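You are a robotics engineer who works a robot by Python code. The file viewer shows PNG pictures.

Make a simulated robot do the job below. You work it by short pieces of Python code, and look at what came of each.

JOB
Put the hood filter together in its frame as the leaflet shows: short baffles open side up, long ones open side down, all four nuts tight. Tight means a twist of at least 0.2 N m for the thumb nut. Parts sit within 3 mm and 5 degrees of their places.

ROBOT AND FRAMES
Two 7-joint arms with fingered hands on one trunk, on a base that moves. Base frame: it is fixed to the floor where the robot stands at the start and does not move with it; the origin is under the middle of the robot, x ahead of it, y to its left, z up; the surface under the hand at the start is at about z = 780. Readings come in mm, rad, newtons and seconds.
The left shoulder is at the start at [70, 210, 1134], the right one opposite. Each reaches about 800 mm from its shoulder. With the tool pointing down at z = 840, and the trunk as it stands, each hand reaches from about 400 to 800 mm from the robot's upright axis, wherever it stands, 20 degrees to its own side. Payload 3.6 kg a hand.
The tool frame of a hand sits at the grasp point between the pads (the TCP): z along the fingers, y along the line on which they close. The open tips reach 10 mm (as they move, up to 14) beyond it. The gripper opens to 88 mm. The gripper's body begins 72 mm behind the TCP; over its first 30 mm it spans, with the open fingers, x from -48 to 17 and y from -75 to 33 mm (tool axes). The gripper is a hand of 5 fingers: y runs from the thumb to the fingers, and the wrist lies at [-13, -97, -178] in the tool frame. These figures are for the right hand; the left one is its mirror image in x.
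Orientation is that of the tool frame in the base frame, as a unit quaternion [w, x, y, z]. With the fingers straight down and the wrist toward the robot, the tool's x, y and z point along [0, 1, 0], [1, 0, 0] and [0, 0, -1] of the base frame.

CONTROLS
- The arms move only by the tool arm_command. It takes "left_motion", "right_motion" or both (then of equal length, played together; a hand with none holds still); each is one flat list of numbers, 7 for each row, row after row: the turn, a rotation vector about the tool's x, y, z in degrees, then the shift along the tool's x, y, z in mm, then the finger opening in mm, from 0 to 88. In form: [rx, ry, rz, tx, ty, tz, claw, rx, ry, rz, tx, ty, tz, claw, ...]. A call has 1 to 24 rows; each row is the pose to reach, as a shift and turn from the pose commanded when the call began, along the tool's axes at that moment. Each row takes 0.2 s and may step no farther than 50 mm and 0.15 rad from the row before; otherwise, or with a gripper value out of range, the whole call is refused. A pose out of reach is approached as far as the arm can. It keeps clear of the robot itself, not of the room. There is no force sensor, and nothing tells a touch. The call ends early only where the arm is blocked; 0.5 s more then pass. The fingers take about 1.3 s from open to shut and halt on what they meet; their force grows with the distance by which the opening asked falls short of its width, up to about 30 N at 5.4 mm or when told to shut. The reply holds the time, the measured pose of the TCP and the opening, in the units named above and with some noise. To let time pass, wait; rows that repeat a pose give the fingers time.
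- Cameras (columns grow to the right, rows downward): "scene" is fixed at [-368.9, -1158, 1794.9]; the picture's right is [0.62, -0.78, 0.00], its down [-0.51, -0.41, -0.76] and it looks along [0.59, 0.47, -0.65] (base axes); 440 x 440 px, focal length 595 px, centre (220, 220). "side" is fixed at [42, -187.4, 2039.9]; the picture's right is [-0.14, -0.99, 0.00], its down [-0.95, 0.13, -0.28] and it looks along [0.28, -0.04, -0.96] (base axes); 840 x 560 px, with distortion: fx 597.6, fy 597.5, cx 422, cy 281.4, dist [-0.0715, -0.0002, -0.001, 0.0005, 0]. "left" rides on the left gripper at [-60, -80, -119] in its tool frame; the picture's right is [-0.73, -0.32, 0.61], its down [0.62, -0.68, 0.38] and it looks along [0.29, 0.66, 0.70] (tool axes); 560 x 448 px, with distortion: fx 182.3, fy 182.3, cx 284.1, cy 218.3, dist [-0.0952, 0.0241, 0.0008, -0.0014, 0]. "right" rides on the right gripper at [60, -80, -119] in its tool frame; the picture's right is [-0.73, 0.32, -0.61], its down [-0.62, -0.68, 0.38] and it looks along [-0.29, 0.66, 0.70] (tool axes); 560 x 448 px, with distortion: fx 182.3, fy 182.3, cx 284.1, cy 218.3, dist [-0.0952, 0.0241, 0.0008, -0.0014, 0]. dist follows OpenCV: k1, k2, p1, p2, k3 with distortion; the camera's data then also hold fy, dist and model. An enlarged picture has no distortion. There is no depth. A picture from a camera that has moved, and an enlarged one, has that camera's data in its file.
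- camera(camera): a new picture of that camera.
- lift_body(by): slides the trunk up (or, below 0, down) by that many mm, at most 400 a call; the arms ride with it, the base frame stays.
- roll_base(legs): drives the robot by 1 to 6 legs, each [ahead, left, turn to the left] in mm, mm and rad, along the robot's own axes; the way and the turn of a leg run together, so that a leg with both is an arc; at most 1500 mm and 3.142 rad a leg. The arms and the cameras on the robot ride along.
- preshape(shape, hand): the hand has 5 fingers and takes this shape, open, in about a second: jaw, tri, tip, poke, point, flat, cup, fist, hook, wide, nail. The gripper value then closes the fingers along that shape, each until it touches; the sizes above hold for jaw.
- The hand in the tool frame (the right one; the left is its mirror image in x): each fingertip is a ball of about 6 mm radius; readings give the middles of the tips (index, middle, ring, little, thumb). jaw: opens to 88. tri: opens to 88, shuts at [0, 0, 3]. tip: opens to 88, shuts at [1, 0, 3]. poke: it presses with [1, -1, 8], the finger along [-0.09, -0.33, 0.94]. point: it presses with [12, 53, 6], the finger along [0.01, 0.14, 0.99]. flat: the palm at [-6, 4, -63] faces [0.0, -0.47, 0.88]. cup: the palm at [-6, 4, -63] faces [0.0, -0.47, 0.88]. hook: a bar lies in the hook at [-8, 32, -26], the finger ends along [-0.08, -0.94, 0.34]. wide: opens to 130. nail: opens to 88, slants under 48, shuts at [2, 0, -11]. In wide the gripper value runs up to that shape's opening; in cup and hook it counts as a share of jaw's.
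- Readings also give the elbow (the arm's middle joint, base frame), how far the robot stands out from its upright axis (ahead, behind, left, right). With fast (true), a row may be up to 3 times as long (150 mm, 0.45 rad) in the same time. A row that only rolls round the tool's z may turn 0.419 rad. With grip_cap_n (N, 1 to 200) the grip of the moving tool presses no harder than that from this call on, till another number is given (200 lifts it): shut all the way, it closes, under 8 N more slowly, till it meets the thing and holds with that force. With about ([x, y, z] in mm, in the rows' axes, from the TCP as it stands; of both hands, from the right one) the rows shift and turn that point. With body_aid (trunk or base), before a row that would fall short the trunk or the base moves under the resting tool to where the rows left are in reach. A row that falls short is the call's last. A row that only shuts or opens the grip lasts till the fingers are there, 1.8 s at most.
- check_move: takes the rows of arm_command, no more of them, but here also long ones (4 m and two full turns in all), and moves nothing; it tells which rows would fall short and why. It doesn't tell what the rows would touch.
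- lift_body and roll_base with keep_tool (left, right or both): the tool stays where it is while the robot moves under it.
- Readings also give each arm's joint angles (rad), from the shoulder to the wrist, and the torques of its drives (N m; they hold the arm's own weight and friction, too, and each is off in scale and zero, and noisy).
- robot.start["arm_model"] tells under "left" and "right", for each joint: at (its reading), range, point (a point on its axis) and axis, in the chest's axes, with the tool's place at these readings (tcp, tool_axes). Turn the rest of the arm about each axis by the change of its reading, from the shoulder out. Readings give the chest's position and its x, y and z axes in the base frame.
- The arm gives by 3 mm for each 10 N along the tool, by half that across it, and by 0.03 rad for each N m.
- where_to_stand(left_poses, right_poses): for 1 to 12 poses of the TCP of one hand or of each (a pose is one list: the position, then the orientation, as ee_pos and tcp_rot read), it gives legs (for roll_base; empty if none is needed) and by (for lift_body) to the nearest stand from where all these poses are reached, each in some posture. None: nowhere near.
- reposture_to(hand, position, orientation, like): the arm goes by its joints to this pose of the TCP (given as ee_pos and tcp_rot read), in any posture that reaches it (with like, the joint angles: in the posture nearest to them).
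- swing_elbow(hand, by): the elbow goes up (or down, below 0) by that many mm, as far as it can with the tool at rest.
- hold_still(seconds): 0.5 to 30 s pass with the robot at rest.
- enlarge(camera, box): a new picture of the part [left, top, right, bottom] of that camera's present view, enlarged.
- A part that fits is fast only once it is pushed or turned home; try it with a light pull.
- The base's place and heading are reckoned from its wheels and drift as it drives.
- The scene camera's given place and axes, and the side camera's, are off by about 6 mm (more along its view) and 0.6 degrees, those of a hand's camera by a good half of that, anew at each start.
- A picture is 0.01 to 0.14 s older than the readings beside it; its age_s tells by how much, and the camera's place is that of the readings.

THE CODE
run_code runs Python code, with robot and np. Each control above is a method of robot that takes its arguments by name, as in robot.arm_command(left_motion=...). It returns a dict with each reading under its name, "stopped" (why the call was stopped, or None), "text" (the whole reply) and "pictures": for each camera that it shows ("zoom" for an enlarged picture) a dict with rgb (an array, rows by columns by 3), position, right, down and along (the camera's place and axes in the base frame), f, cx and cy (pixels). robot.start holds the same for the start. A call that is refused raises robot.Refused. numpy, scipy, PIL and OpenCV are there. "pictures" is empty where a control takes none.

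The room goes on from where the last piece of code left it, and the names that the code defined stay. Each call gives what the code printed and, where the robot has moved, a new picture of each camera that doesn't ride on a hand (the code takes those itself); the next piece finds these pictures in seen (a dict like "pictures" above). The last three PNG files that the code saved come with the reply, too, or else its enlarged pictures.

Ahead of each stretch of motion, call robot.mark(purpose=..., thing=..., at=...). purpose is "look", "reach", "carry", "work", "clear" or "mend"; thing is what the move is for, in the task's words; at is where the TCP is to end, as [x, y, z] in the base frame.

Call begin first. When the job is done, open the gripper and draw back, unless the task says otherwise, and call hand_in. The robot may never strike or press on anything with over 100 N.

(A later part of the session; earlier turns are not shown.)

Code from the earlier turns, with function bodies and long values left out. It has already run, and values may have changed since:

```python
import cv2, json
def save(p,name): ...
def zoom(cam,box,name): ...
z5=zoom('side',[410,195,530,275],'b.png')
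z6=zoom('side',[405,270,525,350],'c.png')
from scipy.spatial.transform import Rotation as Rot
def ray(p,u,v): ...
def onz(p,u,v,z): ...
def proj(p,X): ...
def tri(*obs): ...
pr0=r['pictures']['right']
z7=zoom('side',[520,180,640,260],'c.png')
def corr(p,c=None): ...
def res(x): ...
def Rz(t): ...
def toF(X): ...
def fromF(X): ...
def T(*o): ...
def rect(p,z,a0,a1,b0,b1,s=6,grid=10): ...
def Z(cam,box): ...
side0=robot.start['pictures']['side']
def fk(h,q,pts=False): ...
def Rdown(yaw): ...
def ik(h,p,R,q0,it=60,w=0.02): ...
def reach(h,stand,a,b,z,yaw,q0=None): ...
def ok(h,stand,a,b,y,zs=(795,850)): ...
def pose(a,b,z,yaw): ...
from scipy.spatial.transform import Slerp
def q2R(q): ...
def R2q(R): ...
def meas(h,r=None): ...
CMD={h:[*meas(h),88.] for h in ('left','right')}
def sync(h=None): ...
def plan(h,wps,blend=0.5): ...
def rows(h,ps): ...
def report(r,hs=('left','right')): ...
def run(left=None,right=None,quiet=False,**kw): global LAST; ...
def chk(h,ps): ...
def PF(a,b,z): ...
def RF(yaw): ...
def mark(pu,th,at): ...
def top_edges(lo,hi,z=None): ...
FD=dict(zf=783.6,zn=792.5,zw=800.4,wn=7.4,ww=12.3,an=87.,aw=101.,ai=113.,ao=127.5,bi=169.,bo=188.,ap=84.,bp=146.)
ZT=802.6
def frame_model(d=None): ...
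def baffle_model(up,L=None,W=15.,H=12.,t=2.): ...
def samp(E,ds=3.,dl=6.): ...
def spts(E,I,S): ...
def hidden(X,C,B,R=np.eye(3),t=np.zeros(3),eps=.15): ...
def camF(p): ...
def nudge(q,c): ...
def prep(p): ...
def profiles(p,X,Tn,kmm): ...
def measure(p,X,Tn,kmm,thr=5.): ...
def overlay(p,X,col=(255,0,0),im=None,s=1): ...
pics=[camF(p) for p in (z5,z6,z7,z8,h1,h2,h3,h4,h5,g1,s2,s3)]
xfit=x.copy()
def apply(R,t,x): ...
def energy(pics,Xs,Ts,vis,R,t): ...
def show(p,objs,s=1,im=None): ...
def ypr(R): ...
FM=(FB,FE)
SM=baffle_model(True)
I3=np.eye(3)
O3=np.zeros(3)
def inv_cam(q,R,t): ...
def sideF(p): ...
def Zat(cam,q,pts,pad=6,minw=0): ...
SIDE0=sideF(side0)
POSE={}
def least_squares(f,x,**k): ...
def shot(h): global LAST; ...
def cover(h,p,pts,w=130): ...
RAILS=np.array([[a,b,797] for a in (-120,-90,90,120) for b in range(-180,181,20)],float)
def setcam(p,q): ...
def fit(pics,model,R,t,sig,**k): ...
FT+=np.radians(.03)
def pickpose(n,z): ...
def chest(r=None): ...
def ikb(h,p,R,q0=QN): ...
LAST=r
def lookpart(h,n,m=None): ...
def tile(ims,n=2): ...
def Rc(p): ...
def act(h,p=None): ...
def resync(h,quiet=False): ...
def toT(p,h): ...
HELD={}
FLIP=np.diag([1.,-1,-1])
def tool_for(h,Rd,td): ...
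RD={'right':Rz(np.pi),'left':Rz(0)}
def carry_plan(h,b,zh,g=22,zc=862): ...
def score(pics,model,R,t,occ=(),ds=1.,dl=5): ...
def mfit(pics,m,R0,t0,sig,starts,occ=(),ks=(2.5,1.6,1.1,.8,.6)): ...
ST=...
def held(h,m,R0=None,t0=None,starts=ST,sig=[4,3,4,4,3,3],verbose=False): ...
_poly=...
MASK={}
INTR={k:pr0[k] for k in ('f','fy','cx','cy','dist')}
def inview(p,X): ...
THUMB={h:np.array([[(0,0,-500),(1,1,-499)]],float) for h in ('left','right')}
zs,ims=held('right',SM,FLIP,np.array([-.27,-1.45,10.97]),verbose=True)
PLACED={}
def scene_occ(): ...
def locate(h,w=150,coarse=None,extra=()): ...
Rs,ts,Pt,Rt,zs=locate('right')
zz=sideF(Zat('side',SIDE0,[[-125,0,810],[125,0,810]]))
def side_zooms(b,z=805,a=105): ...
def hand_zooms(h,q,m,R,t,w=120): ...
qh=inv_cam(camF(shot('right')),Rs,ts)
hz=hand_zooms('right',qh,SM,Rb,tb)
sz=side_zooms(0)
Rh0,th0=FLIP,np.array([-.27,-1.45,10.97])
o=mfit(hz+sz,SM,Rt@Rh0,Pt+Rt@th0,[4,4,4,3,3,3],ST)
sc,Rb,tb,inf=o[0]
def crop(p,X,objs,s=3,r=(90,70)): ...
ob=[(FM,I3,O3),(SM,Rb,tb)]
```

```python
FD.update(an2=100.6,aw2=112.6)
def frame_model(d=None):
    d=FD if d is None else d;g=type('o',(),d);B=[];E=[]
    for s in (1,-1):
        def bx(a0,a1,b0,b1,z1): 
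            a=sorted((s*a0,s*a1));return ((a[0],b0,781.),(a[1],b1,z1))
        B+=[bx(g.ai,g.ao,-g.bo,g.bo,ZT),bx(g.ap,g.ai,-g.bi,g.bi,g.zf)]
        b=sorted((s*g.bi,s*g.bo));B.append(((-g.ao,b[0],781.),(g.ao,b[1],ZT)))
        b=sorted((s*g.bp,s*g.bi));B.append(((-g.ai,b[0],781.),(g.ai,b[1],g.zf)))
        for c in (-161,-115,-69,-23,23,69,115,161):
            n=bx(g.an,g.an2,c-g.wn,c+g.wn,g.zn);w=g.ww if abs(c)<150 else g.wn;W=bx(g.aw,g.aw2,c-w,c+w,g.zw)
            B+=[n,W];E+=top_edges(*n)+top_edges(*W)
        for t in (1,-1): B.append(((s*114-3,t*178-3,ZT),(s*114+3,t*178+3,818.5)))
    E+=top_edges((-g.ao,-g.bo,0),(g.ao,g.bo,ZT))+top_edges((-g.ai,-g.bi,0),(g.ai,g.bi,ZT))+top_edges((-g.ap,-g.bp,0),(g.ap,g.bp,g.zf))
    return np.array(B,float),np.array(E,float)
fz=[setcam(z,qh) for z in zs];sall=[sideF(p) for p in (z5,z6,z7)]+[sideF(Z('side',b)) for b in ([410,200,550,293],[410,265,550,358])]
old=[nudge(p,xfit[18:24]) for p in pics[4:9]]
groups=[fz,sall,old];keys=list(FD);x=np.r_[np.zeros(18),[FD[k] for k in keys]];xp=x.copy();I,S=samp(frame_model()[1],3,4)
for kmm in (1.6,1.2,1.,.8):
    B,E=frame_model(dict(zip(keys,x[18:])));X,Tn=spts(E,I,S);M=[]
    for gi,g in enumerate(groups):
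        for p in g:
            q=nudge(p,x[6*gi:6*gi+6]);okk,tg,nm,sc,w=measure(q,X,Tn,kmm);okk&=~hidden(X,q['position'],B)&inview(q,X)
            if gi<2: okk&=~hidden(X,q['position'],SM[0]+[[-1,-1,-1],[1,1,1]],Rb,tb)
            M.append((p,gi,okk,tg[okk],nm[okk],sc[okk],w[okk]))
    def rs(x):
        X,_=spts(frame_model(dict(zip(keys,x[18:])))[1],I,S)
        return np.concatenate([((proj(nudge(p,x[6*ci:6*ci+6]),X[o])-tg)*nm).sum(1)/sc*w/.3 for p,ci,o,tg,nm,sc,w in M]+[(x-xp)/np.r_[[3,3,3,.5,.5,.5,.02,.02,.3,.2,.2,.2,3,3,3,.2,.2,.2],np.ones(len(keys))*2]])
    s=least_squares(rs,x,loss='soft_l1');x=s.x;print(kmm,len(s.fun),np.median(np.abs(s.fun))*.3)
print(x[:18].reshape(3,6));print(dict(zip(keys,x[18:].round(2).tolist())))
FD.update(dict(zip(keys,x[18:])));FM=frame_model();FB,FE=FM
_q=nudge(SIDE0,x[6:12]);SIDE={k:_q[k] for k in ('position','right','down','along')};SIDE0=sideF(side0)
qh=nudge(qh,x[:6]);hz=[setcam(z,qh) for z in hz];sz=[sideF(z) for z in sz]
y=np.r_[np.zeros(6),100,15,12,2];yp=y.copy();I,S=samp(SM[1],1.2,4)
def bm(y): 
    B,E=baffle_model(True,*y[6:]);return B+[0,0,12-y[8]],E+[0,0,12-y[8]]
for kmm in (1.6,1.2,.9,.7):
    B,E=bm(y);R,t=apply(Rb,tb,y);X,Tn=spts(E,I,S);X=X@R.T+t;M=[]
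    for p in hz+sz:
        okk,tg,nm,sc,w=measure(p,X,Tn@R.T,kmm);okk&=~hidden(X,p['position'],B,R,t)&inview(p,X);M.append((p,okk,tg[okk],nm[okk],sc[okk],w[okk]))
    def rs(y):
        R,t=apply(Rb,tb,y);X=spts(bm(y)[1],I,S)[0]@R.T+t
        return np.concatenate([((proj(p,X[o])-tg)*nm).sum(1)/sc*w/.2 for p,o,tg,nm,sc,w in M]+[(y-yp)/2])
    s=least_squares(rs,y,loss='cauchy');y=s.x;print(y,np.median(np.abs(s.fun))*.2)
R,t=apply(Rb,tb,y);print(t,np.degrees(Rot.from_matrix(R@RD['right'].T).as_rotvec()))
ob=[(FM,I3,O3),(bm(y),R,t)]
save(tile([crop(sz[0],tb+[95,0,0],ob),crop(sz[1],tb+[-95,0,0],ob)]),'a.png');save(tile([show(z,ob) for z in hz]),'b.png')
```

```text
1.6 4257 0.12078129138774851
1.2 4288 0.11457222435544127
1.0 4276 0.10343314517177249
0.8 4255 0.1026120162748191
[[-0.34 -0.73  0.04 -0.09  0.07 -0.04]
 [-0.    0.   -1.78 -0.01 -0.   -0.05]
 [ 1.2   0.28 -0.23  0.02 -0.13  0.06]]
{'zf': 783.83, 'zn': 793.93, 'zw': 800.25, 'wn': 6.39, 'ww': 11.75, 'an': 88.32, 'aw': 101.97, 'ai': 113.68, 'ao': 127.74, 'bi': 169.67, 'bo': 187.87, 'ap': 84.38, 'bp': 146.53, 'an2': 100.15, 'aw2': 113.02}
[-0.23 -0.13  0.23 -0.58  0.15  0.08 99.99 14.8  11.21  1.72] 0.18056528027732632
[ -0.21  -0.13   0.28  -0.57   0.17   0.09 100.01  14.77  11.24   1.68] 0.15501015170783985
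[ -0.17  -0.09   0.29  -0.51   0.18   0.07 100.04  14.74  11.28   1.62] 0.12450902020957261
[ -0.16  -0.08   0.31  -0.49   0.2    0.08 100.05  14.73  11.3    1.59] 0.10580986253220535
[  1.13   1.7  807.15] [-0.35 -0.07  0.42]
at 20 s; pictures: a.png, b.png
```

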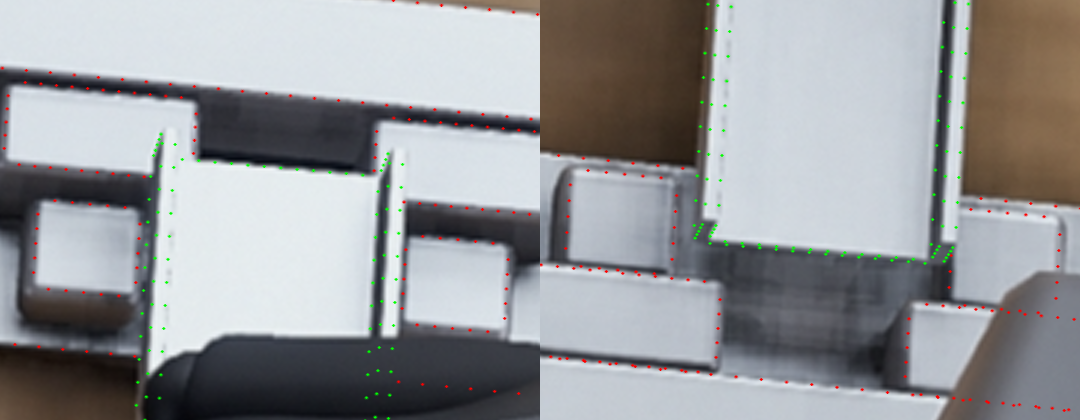

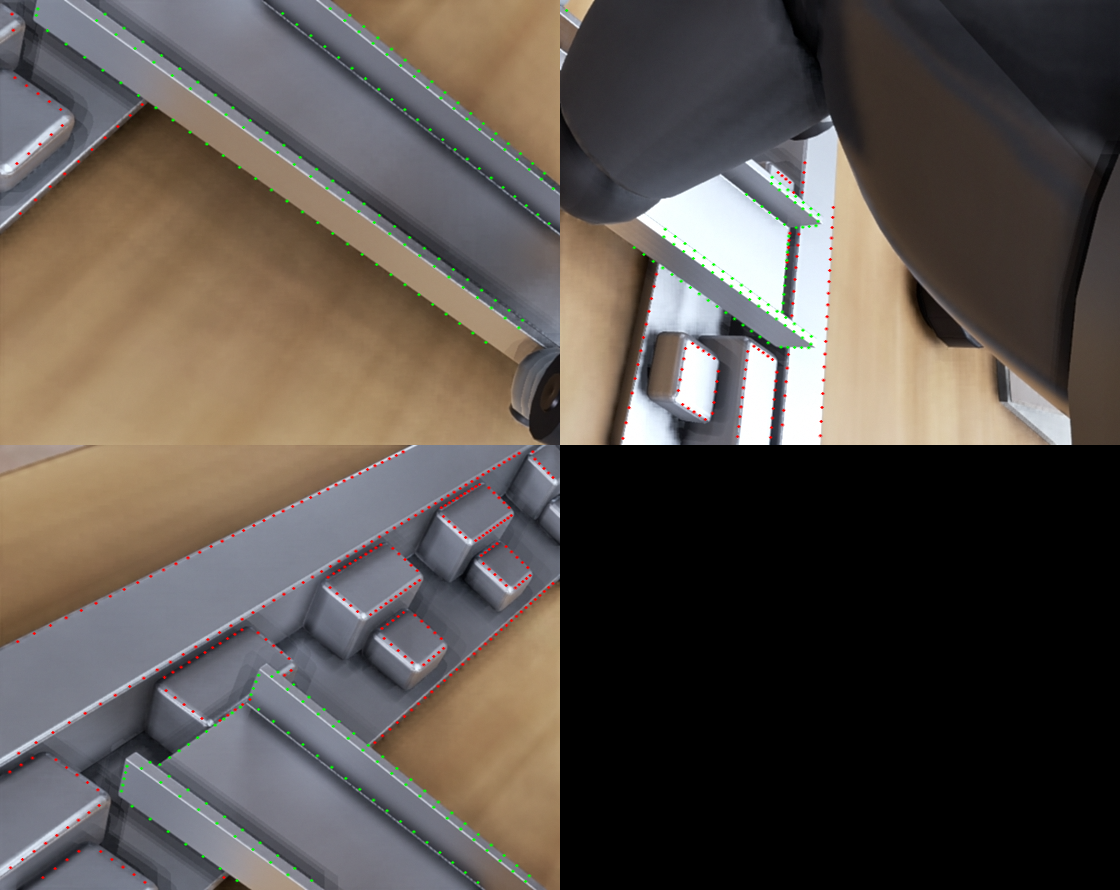

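```python
def shiftm(m,dz): return m[0]+[0,0,dz],m[1]+[0,0,dz]
SM=shiftm(baffle_model(True,100.,14.75,11.3,1.6),.6);LM=shiftm(baffle_model(False,112.,14.75,11.3,1.6),.1)
ST2=[(0,0,0,0,0,0),(0,0,1.5,0,0,0),(0,0,-1.2,0,0,0),(0,1.3,0,0,0,0),(0,-1.3,0,0,0,0),(1.5,0,0,0,0,0),(-1.5,0,0,0,0,0)]
STATE={}
def locate(h,w=150,starts=((0,0,0),(2,2,0),(-2,-2,0),(2,-2,0),(-2,2,0)),guess=None):
    p=shot(h);q=camF(p);P,Rt=act(h,p);Pf,Rf=toF(P),Rz(FT).T@Rt
    occ=scene_occ()
    if h in HELD: occ.append((HELD[h][2][0]+np.array([[-2,-3,-2],[2,3,2]]),Rf@HELD[h][0],Pf+Rf@HELD[h][1]))
    X=RAILS[inview(q,RAILS)];zs=[setcam(z,q) for z in cover(h,q,X,w)];out=[]
    g=np.array(SHIFT[h] if guess is None else guess,float)
    for s_ in starts:
        R,t,inf=fit(zs,FM,I3,g+s_,[5,5,4,.6,.6,.6],ks=(3.5,2.2,1.5,1.1,.8),occ=occ,ds=4,dl=4);out.append((score(zs,FM,R,t,occ,ds=4,dl=4),R,t,inf))
    out.sort(key=lambda o:-o[0]);sc,R,t,inf=out[0];sh=R@[0,0,795]+t-[0,0,795]
    print('frame: scores',np.array([o[0] for o in out]),'shift',sh,'rot',np.degrees(Rot.from_matrix(R).as_rotvec()),inf['n'],inf['med'])
    qh=inv_cam(q,R,t);STATE[h]=dict(P=R.T@(Pf-t),R=R.T@Rf,q=qh,zs=[setcam(z,qh) for z in zs],shift=sh);return STATE[h]
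SHIFT={'right':(0,-3,0),'left':(0,0,0)}
def see(h,pics=True,useside=True,**k):
    """held part in the frame's coordinates, from the hand camera and the side camera together"""
    S_=locate(h,**k);Rh,th,m=HELD[h];R0,t0=S_['R']@Rh,S_['P']+S_['R']@th
    hz=hand_zooms(h,S_['q'],m,R0,t0);sz=side_zooms(t0[1],t0[2]) if useside else []
    o=mfit(hz+sz,m,R0,t0,[3,3,3,2,2,2],ST2,occ=scene_occ()+[(FB[[0,2]],I3,O3)] if t0[2]<795 else scene_occ())
    sc,R,t,inf=o[0];S_['Rb'],S_['tb']=R,t;HELD[h]=(S_['R'].T@R,S_['R'].T@(t-S_['P']),m)
    print('part',t,'rot',np.degrees(Rot.from_matrix(R@RD[h].T).as_rotvec()),'| hand',HELD[h][1],np.degrees(Rot.from_matrix(HELD[h][0]@FLIP.T).as_rotvec()),'| scores',np.array([k[0] for k in o]),'spread',np.array([np.linalg.norm(k[2]-t) for k in o]),inf['n'],inf['med'])
    if pics:
        ob=[(FM,I3,O3),(m,R,t)];L=m[0][:,1,0].max();ims=[]
        for s_,z in zip((1,-1),sz): ims.append(crop(z,t+[s_*(L-5),0,0],ob))
        for s_ in (1,-1):
            X=t+[s_*(L-3),0,4];z=setcam(Zat(h,S_['q'],[X]),S_['q']);ims.append(cv2.resize(show(z,ob),(540,420)))
        save(tile(ims),'a.png')
    return R,t
def target(h,Rd,td):
    """commanded pose that takes the held part from where it was seen to (Rd, td)"""
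    S_=STATE[h];dR=Rd@S_['Rb'].T;P2=np.array(td,float)+dR@(S_['P']-S_['tb']);R2=dR@S_['R']
    p0,R0,_=CMD[h];return p0+R0@S_['R'].T@(P2-S_['P']),R0@S_['R'].T@R2
HELD['right']=(FLIP,np.array([-.5,-1.6,11.6]),SM)
see('right',pics=False)
p,R=target('right',RD['right'],[0,0,802.]);run(right=plan('right',[(p,R,22,3)]))
see('right')
```

```text
frame: scores [0.74 0.74 0.74 0.74 0.7 ] shift [ 0.33 -3.73 -0.3 ] rot [-0.31  0.46 -0.11] 629 0.14
part [  1.16   1.32 806.87] rot [-1.44 -0.3   0.49] | hand [-0.6  -2.09 11.6 ] [ 1.93  0.06 -0.01] | scores [0.59 0.59 0.59 0.59 0.59 0.59 0.59] spread [0.   0.37 0.38 0.37 0.37 0.38 0.38] 474 0.18
right t 20.8 F [ -2.25  -2.25 813.7 ] err [-2.14  0.2   0.34] [ 0.18  0.01 -0.09] w 23.6 q [ 1.05  1.07 -1.49  2.18  1.33 -0.75 -0.28]
frame: scores [0.71 0.71 0.71 0.44 0.41] shift [-2.03 -4.02  0.58] rot [-0.11  0.41 -0.15] 695 0.16
part [  0.37   0.64 801.84] rot [1.11 0.18 0.04] | hand [-0.69 -1.94 11.42] [ 0.7   0.18 -0.04] | scores [0.6  0.6  0.6  0.6  0.6  0.56 0.5 ] spread [0.   0.   0.   0.01 0.01 0.4  0.39] 504 0.11
at 21 s; pictures: scene, side, a.png
```

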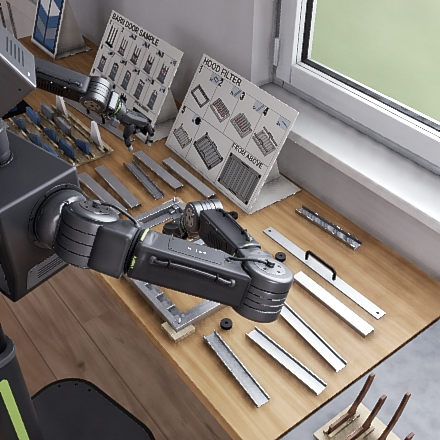

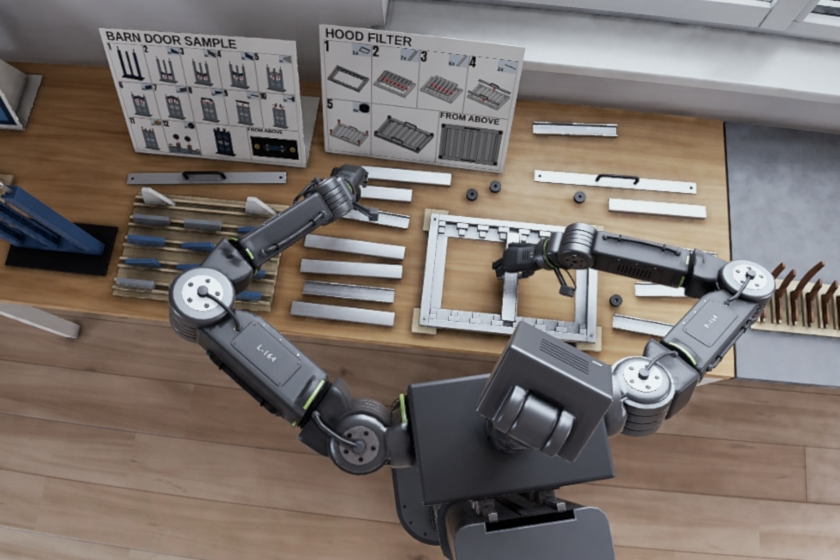

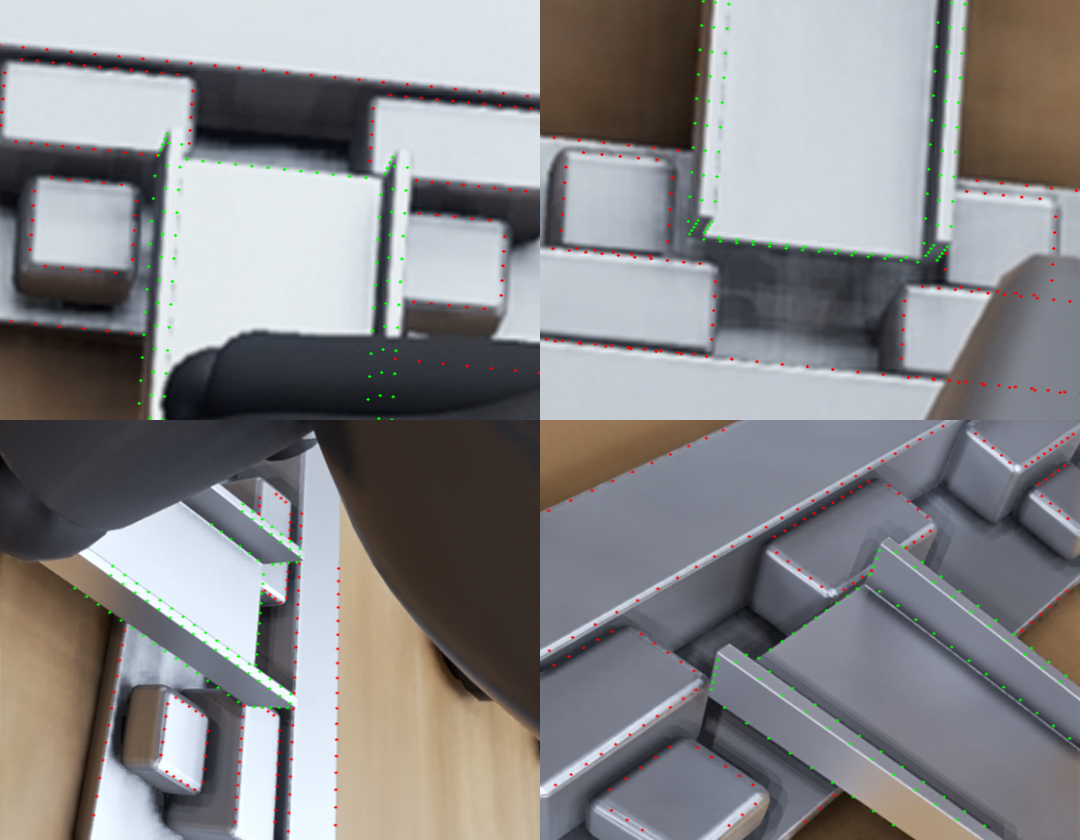

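```python
Rd=Rot.from_rotvec(np.radians([.5,0,0])).as_matrix()@RD['right']
p1,R=target('right',Rd,[0,0.2,799.]);p,R=target('right',Rd,[0,0.2,784.6])
run(right=plan('right',[(p1,R,22,3),(p,R,22,5)],blend=0))
see('right')
```

```text
right t 22.1 F [ -3.15  -2.78 795.9 ] err [-2.54  0.13 -0.2 ] [ 0.42 -0.26  0.07] w 23.6 q [ 1.02  1.05 -1.51  2.15  1.29 -0.72 -0.29]
frame: scores [0.68 0.67 0.67 0.5  0.44] shift [-1.94 -3.55  0.27] rot [-0.05  0.37 -0.03] 551 0.15
part [  0.73   0.65 784.58] rot [0.6  0.14 0.03] | hand [-0.8  -2.03 11.42] [ 0.93  0.42 -0.14] | scores [0.57 0.57 0.57 0.57 0.57 0.54 0.46] spread [0.   0.01 0.01 0.01 0.01 0.79 1.93] 470 0.12
at 22 s; pictures: scene, side, a.png
```

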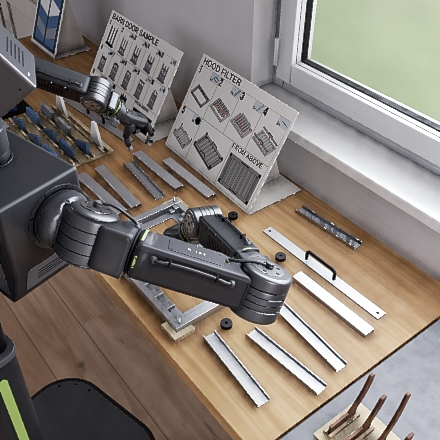

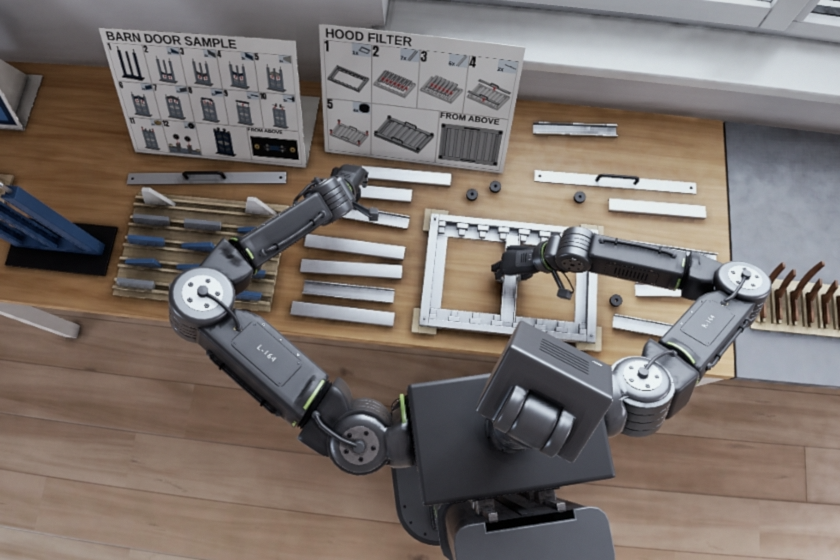

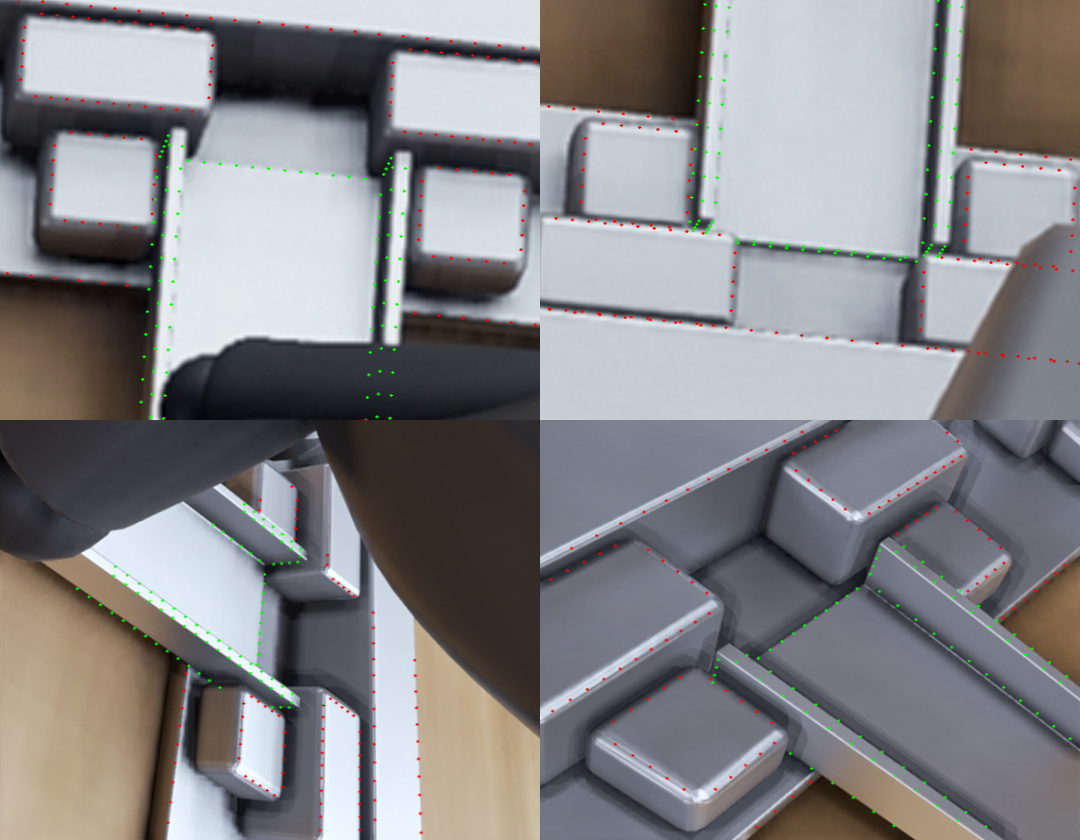

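```python
def release_plan(h,g=33.5,up=22):
    p0,R0,_=CMD[h];return [(p0,R0,g),(p0+[0,0,5],R0,g),(p0+[0,0,up],R0,g)]
def reach_plan(h,n,start,g=42,zh=826,zc=850):
    keep=CMD[h];CMD[h]=list(start);p0,R0,g0=start;p,R=pickpose(n,zh);p=p+PICKOFF[h]@Rz(FT).T
    sl=Slerp([0,1],Rot.from_matrix([R0,R]));up=p0.copy();up[2]=max(p0[2],zc-15);over=p.copy();over[2]=zc-5;mid=(up+over)/2;mid[2]=zc+10
    ps=plan(h,[(up,R0,g0,30),(mid,sl(.5).as_matrix(),g,44),(over,R,g,44),(p,R,g,18)],blend=.6);CMD[h]=keep;return ps
PICKOFF={'right':np.zeros(3),'left':np.zeros(3)}
def let_go(h,n,b,z=784.):
    m=HELD[h][2];PLACED[n]=(m,RD[h],np.array([0,b,z]));del HELD[h]
rp=release_plan('right');ps=reach_plan('right','S5',rp[-1]);chk('right',rp+ps)
mark('clear','short baffle',rp[-1][0]);run(right=rp[:1],quiet=True);let_go('right','S4',0);print(LAST['right_fingertips'],LAST['right_gripper_width'])
mark('reach','short baffle',pickpose('S5',792)[0]);run(right=rp[1:]+ps);resync('right')
def lookpart(h,n,m=None):
    m=m or (SM if n[0]=='S' else LM);R0,t0=POSE[n];t0=np.array([t0[0],t0[1],780.8]);q=camF(shot(h))
    zs=hand_zooms(h,q,m,R0,t0)
    st=[(a,b,z,0,0,0) for a,b,z in ((0,0,0),(2,0,0),(-2,0,0),(0,2.5,0),(0,-2.5,0),(0,0,2),(0,0,-2),(2,2,0),(-2,-2,0))]
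    o=mfit(zs,m,R0,t0,[4,4,3,.05,.05,1],st,ks=(3,2,1.3,.9,.7));sc,R,t,inf=o[0]
    print(n,'seen',t,ypr(R),'d',t-t0,inf['n'],inf['med'],'scores',np.array([k[0] for k in o]),'spread',np.array([np.linalg.norm(k[2]-t) for k in o]))
    return R,t,[show(z,[(m,R,t)]) for z in zs]
Rp,tp,ims=lookpart('right','S5');save(tile(ims),'a.png')
def check(b,z=784.,m=None,name='b.png'):
    m=m or SM;sz=side_zooms(b,z+6);st=[(0,0,0,0,0,0),(0,1,0,0,0,0),(0,-1,0,0,0,0)]
    o=mfit(sz,m,I3,np.array([0,b,z]),[3,3,.02,.02,.02,1],st,occ=[(FB,I3,O3)] if m is SM else ());sc,R,t,inf=o[0];print('lies at',t,ypr(R),'score %.2f'%sc,inf['med'])
    ob=[(m,R,t)];save(tile([crop(zz,t+[s_*95,0,0],ob) for s_,zz in zip((1,-1),sz)]),name)
check(0)
```

```text
right 16 every row is in reach
right fingertips at the last pose, as now bent (base frame): [[749.0, -639.0, 822.0], [747.0, -654.0, 822.0], [724.0, -663.0, 881.0], [720.0, -673.0, 885.0], [710.0, -639.0, 824.0]]
[[6.7, 22.4, 3.2], [-8.1, 23.0, 3.9], [-20.8, -6.0, -50.1], [-30.9, -6.3, -53.9], [-0.5, -23.9, 1.2]] 34.1
right t 27.1 F [ 382.95 -130.06  825.1 ] err [-0.93  2.49 -0.9 ] [0.41 0.05 0.22] w 40.8 q [ 1.25  0.55 -1.3   0.73  1.06 -0.82  0.44]
right actual F [ 384.14 -129.56  825.29] off [-0.31  2.7  -0.71] [0.37 0.18 0.25]
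S5 seen [ 384.12 -132.55  779.54] [94.32 -0.   -0.  ] d [-0.33 -0.29 -1.26] 221 0.1 scores [0.74 0.74 0.74 0.74 0.74 0.74 0.74 0.58 0.57] spread [0.   0.   0.01 0.01 0.   0.01 0.01 0.67 0.69]
lies at [  0.97   0.35 784.  ] [-0.05 -0.    0.  ] score 0.67 0.15
at 27 s; pictures: scene, side, a.png, b.png
```

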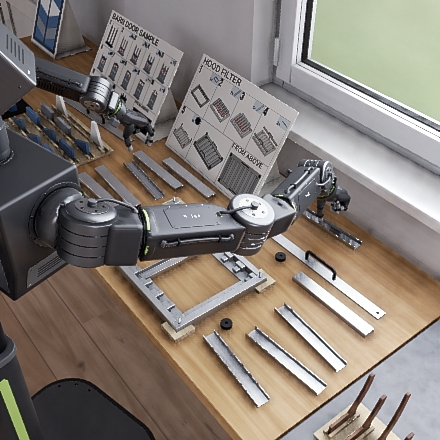

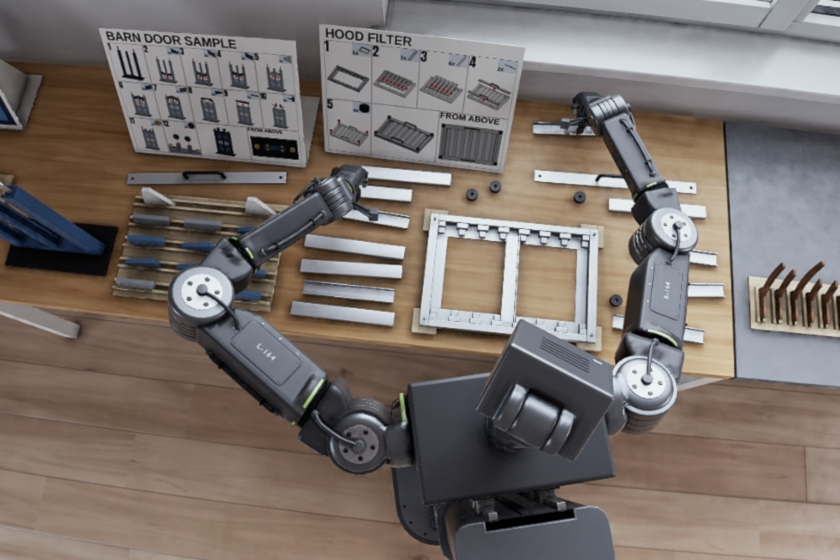

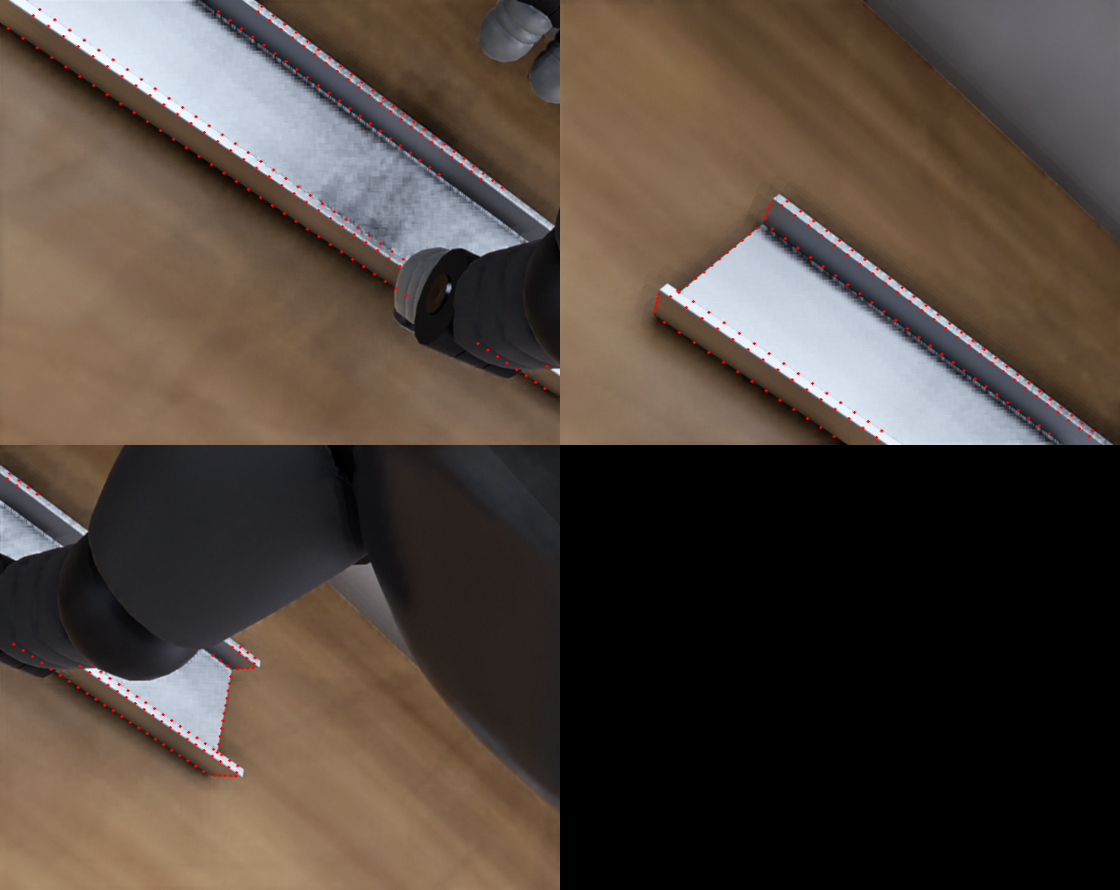

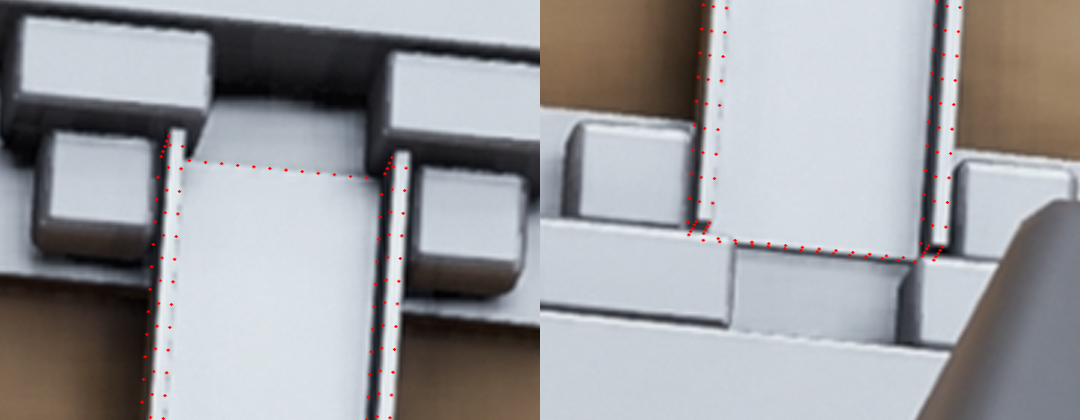

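```python
NOM={'right':np.array([0,-1.5,12.2]),'left':np.array([0,0,12.2])}
def pick(h,n,Rp,tp,g0=39,what=None,look=True):
    m=SM if n[0]=='S' else LM;Rt=RF(ypr(Rp)[0]-90);p=fromF(tp)-Rt@NOM[h]
    mark('reach',what or ('short baffle' if n[0]=='S' else 'long baffle'),p)
    ps=plan(h,[(p+[0,0,14],Rt,g0,12),(p,Rt,g0,8)],blend=.3);ps+=[(p,Rt,22)]
    run(**{h:ps});HELD[h]=(FLIP,NOM[h].copy(),m)
    print(LAST[h+'_fingertips'])
    if look:
        zs,ims=held(h,m,starts=ST[:5],sig=[3,2,2,.3,.3,2]);save(tile(ims),'c.png')
def carry_plan(h,b,zh,g=22,zc=862,bend=(0,0)):
    p0,R0,_=CMD[h];p,R=tool_for(h,RD[h],np.array([0,b,zh])+np.array(SHIFT[h])*[1,1,0])
    up=p0.copy();up[2]=zc-15;over=p.copy();over[2]=zc-12
    sl=Slerp([0,1],Rot.from_matrix([R0,R]));mid=(up+over)/2+Rz(FT)@[*bend,0];mid[2]=zc+12
    return plan(h,[(p0+[0,0,10],R0,g,10),(up,R0,g,28),(mid,sl(.5).as_matrix(),g,42),(over,R,g,42),(p,R,g,16)],blend=.6)
SHIFT['right']=(-1,-3,0)
pick('right','S5',Rp,tp)
ps=carry_plan('right',138,807,bend=(-20,-45));chk('right',ps)
```

```text
right t 30.6 F [ 384.06 -133.29  794.  ] err [-1.72 -0.46  2.26] [-0.01 -0.16  0.07] w 24.9 q [ 1.2   0.5  -1.29  0.63  1.06 -0.74  0.4 ]
[[6.7, 16.7, 3.6], [-7.0, 16.8, 2.9], [-20.7, -5.3, -54.6], [-30.2, -4.9, -57.6], [0.1, -20.7, 2.3]]
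in hand 0.734 [-0.44 -1.97 11.91] rot [-0.06  0.5   0.17] 241 0.08
in hand 0.734 [-0.47 -1.99 11.87] rot [-0.04  0.54  0.15] 232 0.07
in hand 0.734 [-0.48 -2.   11.86] rot [-0.04  0.54  0.14] 232 0.08
right 17 every row is in reach
right fingertips at the last pose, as now bent (base frame): [[416.0, -274.0, 814.0], [430.0, -277.0, 814.0], [438.0, -301.0, 871.0], [446.0, -303.0, 876.0], [415.0, -311.0, 815.0]]
at 31 s; pictures: scene, side, c.png
```

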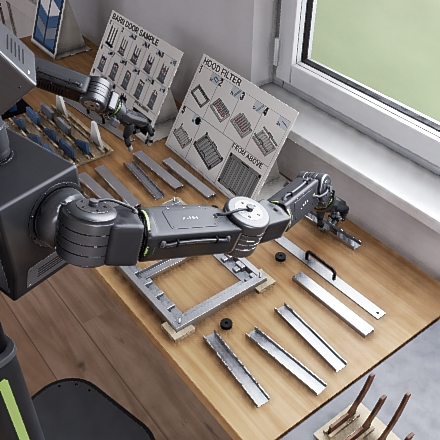

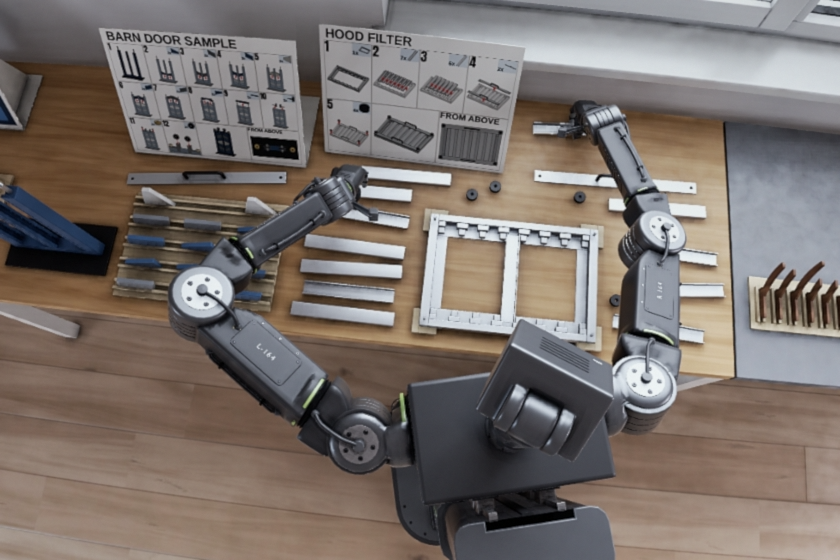

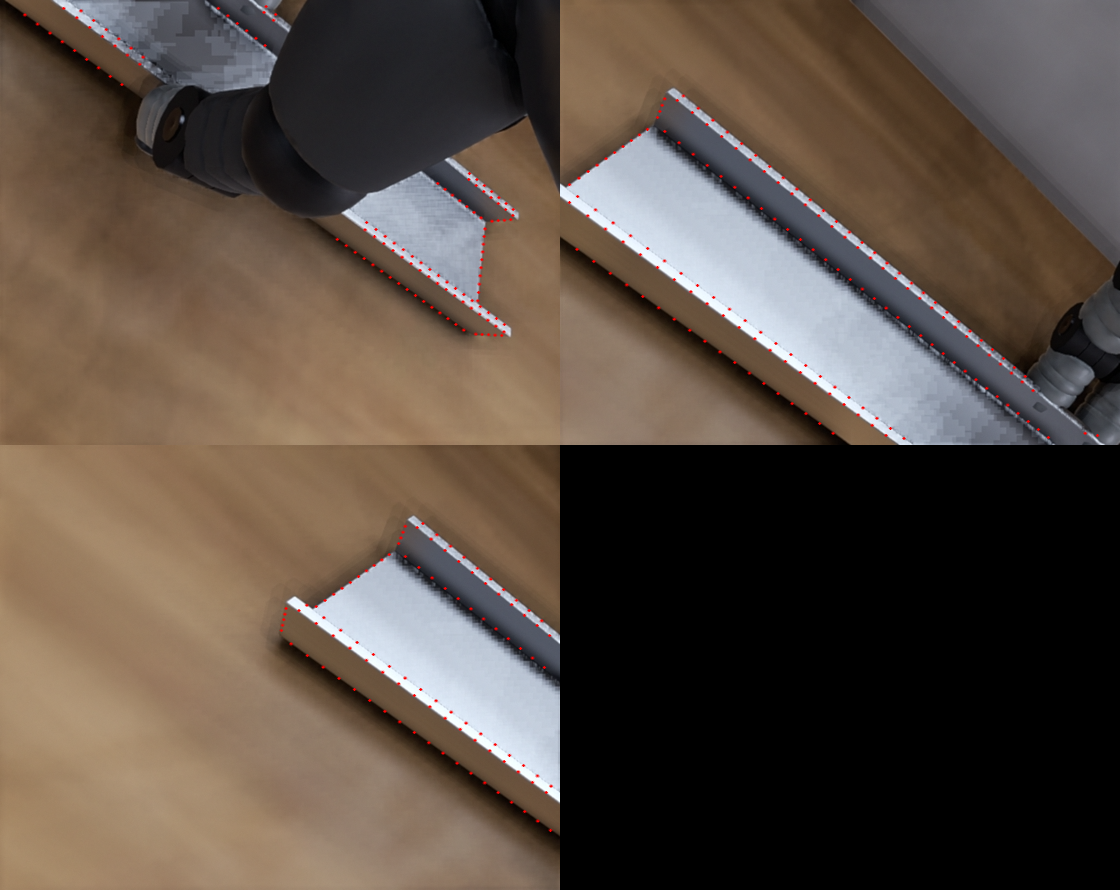

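```python
NOM['right'][1]=-.5
mark('carry','short baffle',tool_for('right',RD['right'],[0,138,788])[0])
run(right=ps);resync('right');see('right')
sc_=Z('side',[400,220,500,310]);save(sc_,'b.png')
```

```text
right t 35.6 F [ -1.77 136.67 817.6 ] err [-0.29 -0.25 -1.3 ] [-0.25 -0.17 -0.15] w 24.2 q [ 1.16  0.59 -1.56  1.98  1.1  -0.87  0.09]
right actual F [ -1.47 137.41 816.95] off [ 0.08  0.42 -1.95] [-0.37 -0.39 -0.13]
frame: scores [0.73 0.73 0.72 0.72 0.71] shift [-0.26 -3.11 -0.4 ] rot [0.07 0.23 0.13] 551 0.11
part [ -0.33 137.69 805.58] rot [-1.72  0.85 -0.83] | hand [-0.43 -2.76 11.62] [1.23 1.97 0.73] | scores [0.66 0.66 0.66 0.66 0.66 0.65 0.56] spread [0.   0.01 0.02 0.02 0.02 0.03 0.86] 584 0.12
at 36 s; pictures: scene, side, a.png, b.png
```

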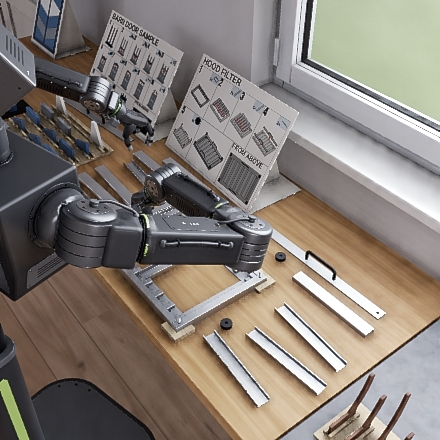

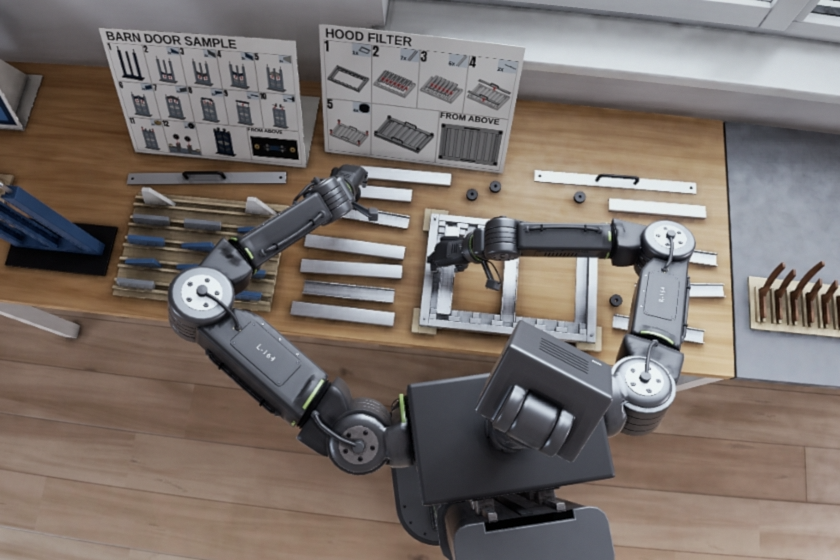

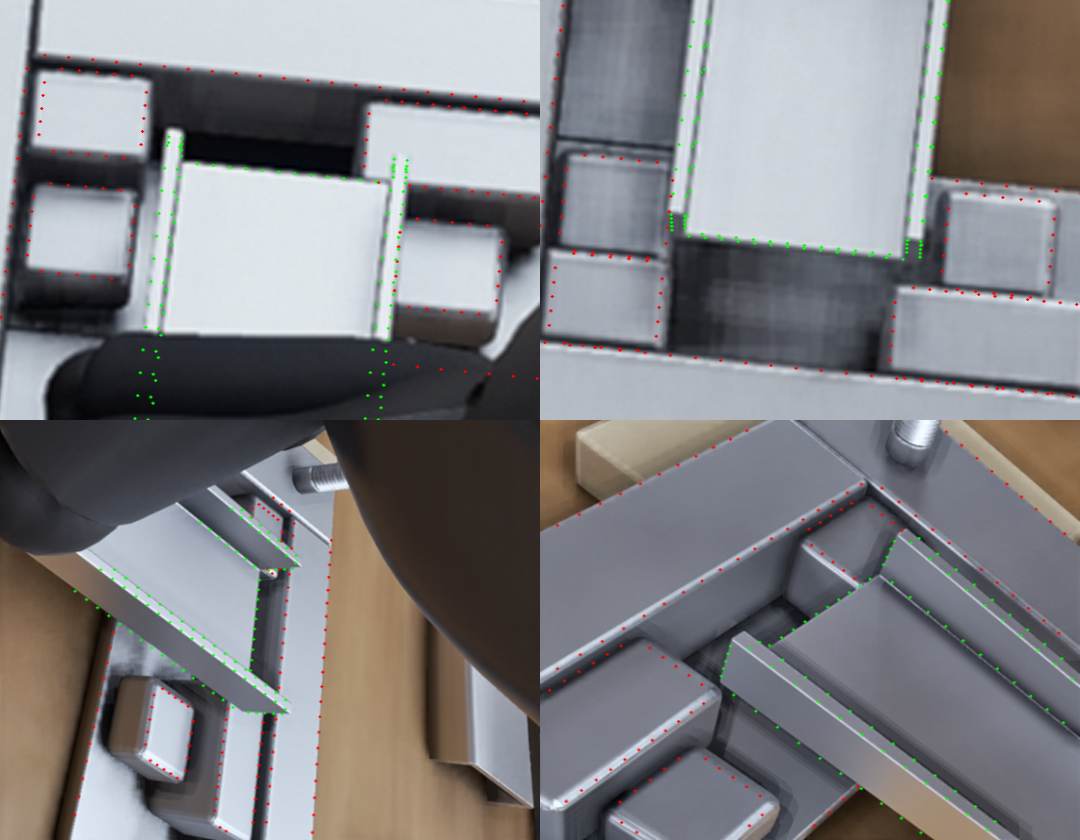

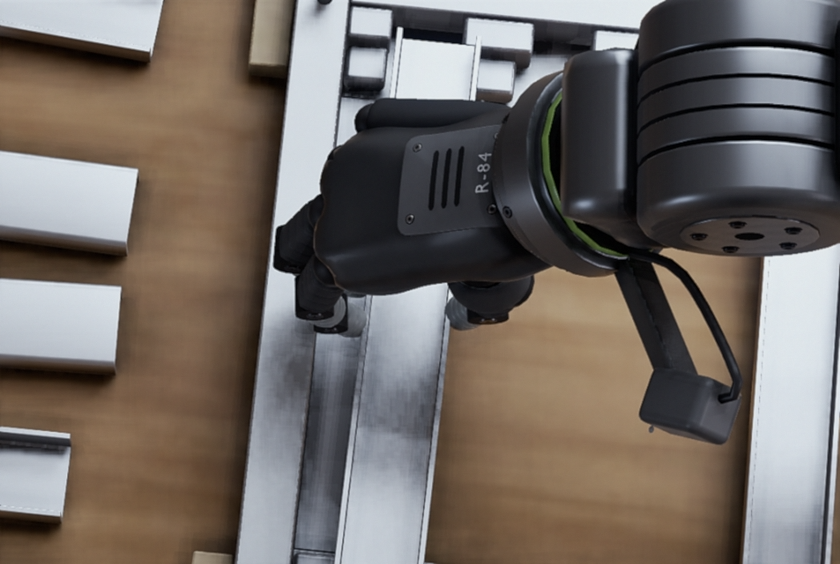

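```python
def aim(h,b,z,a=0.,kroll=.35,kpitch=.8):
    S_=STATE[h];rv=Rot.from_matrix(S_['Rb']@RD[h].T).as_rotvec()
    Rd=Rot.from_rotvec([rv[0]*(1-kroll),rv[1]*(1-kpitch),0]).as_matrix()@RD[h]
    off=Rd@[0,0,4.];return target(h,Rd,np.array([a-off[0],b-off[1],z]))
p1,R=aim('right',137.9,802.5,-.3);p,R=aim('right',137.9,796.5,-.3)
run(right=plan('right',[(p1,R,22,3),(p,R,22,6)],blend=0));see('right')
```

```text
right t 36.8 F [ -3.3  136.19 808.3 ] err [-1.89 -0.8   0.41] [0.14 0.18 0.07] w 23.0 q [ 1.14  0.59 -1.57  1.97  1.09 -0.84  0.06]
frame: scores [0.72 0.72 0.7  0.69 0.69] shift [-2.36 -3.23  0.05] rot [-0.19  0.11 -0.17] 477 0.15
part [ -0.01 138.15 795.57] rot [-0.97 -1.03  1.4 ] | hand [-0.21 -2.35 12.35] [ 1.43  0.35 -0.31] | scores [0.64 0.64 0.63 0.63 0.55 0.55 0.46] spread [0.   0.01 0.06 0.07 0.52 0.43 0.9 ] 523 0.12
at 37 s; pictures: scene, side, a.png
```

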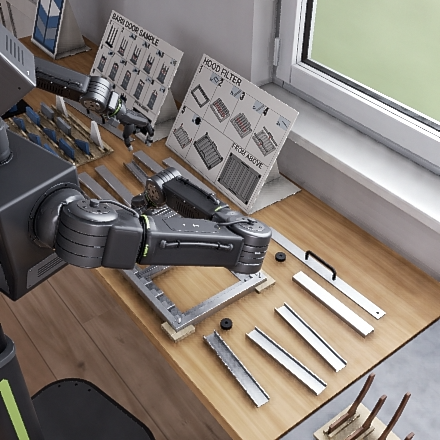

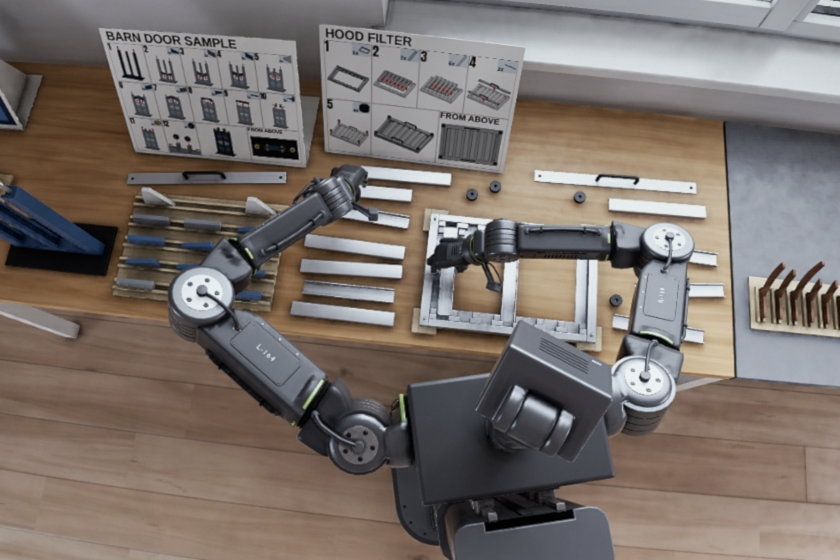

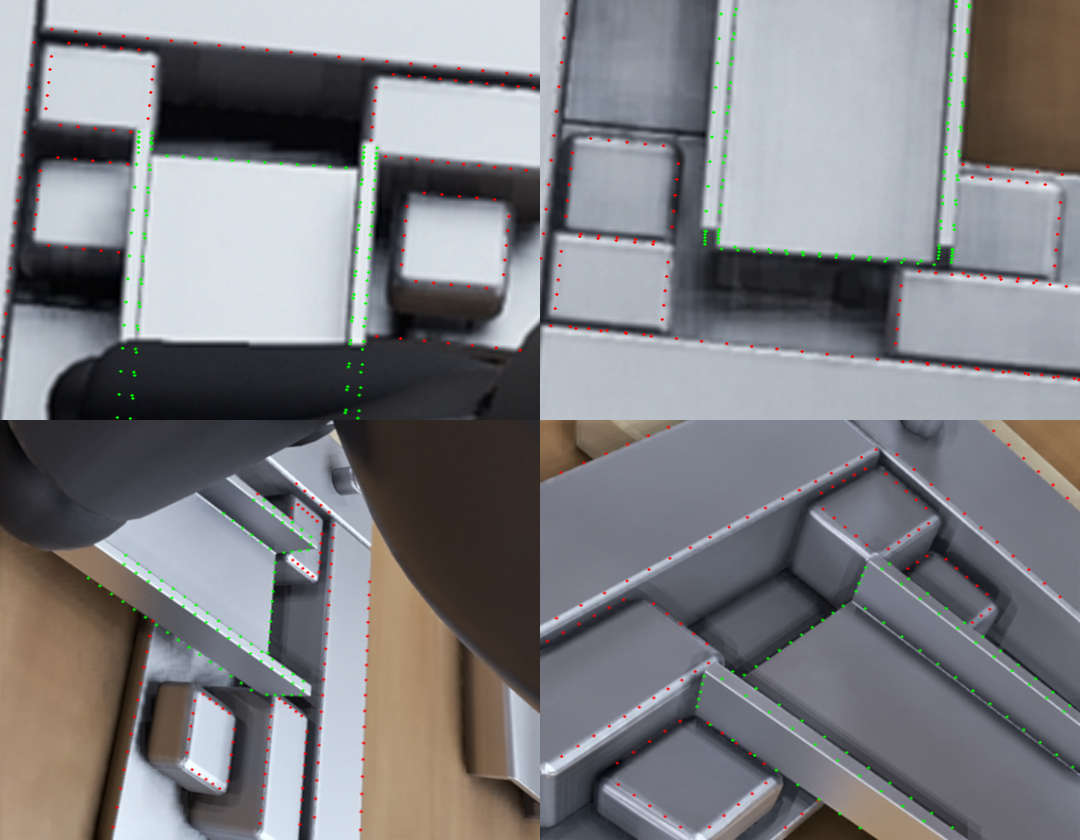

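```python
print(LAST['right_fingertips'],LAST['right_gripper_width'],LAST['right_joint torques'])
z_=Z('right',[240,200,333,305]);save(cv2.resize(np.asarray(z_['rgb']),None,fx=1.6,fy=1.6,interpolation=cv2.INTER_CUBIC),'b.png');print(z_['age_s'])
see('right',pics=False)
save(Z('side',[400,220,500,310]),'c.png')
```

```text
[[7.2, 16.6, 3.0], [-7.8, 16.7, 4.4], [-20.6, -3.1, -54.9], [-30.9, -3.9, -59.0], [0.6, -20.6, 2.8]] 23.0 [10.47, -0.62, 3.94, 1.69, 0.05, 0.4, 0.01]
0.046
frame: scores [0.71 0.71 0.7  0.7  0.68] shift [-2.32 -3.22  0.06] rot [-0.2   0.12 -0.16] 482 0.14
part [ -0.   138.16 795.58] rot [-0.96 -1.01  1.42] | hand [-0.23 -2.33 12.35] [ 1.43  0.38 -0.34] | scores [0.64 0.64 0.64 0.64 0.63 0.63 0.62] spread [0.   0.29 0.08 0.07 0.08 0.05 0.04] 527 0.12
at 37 s; pictures: b.png, c.png
```

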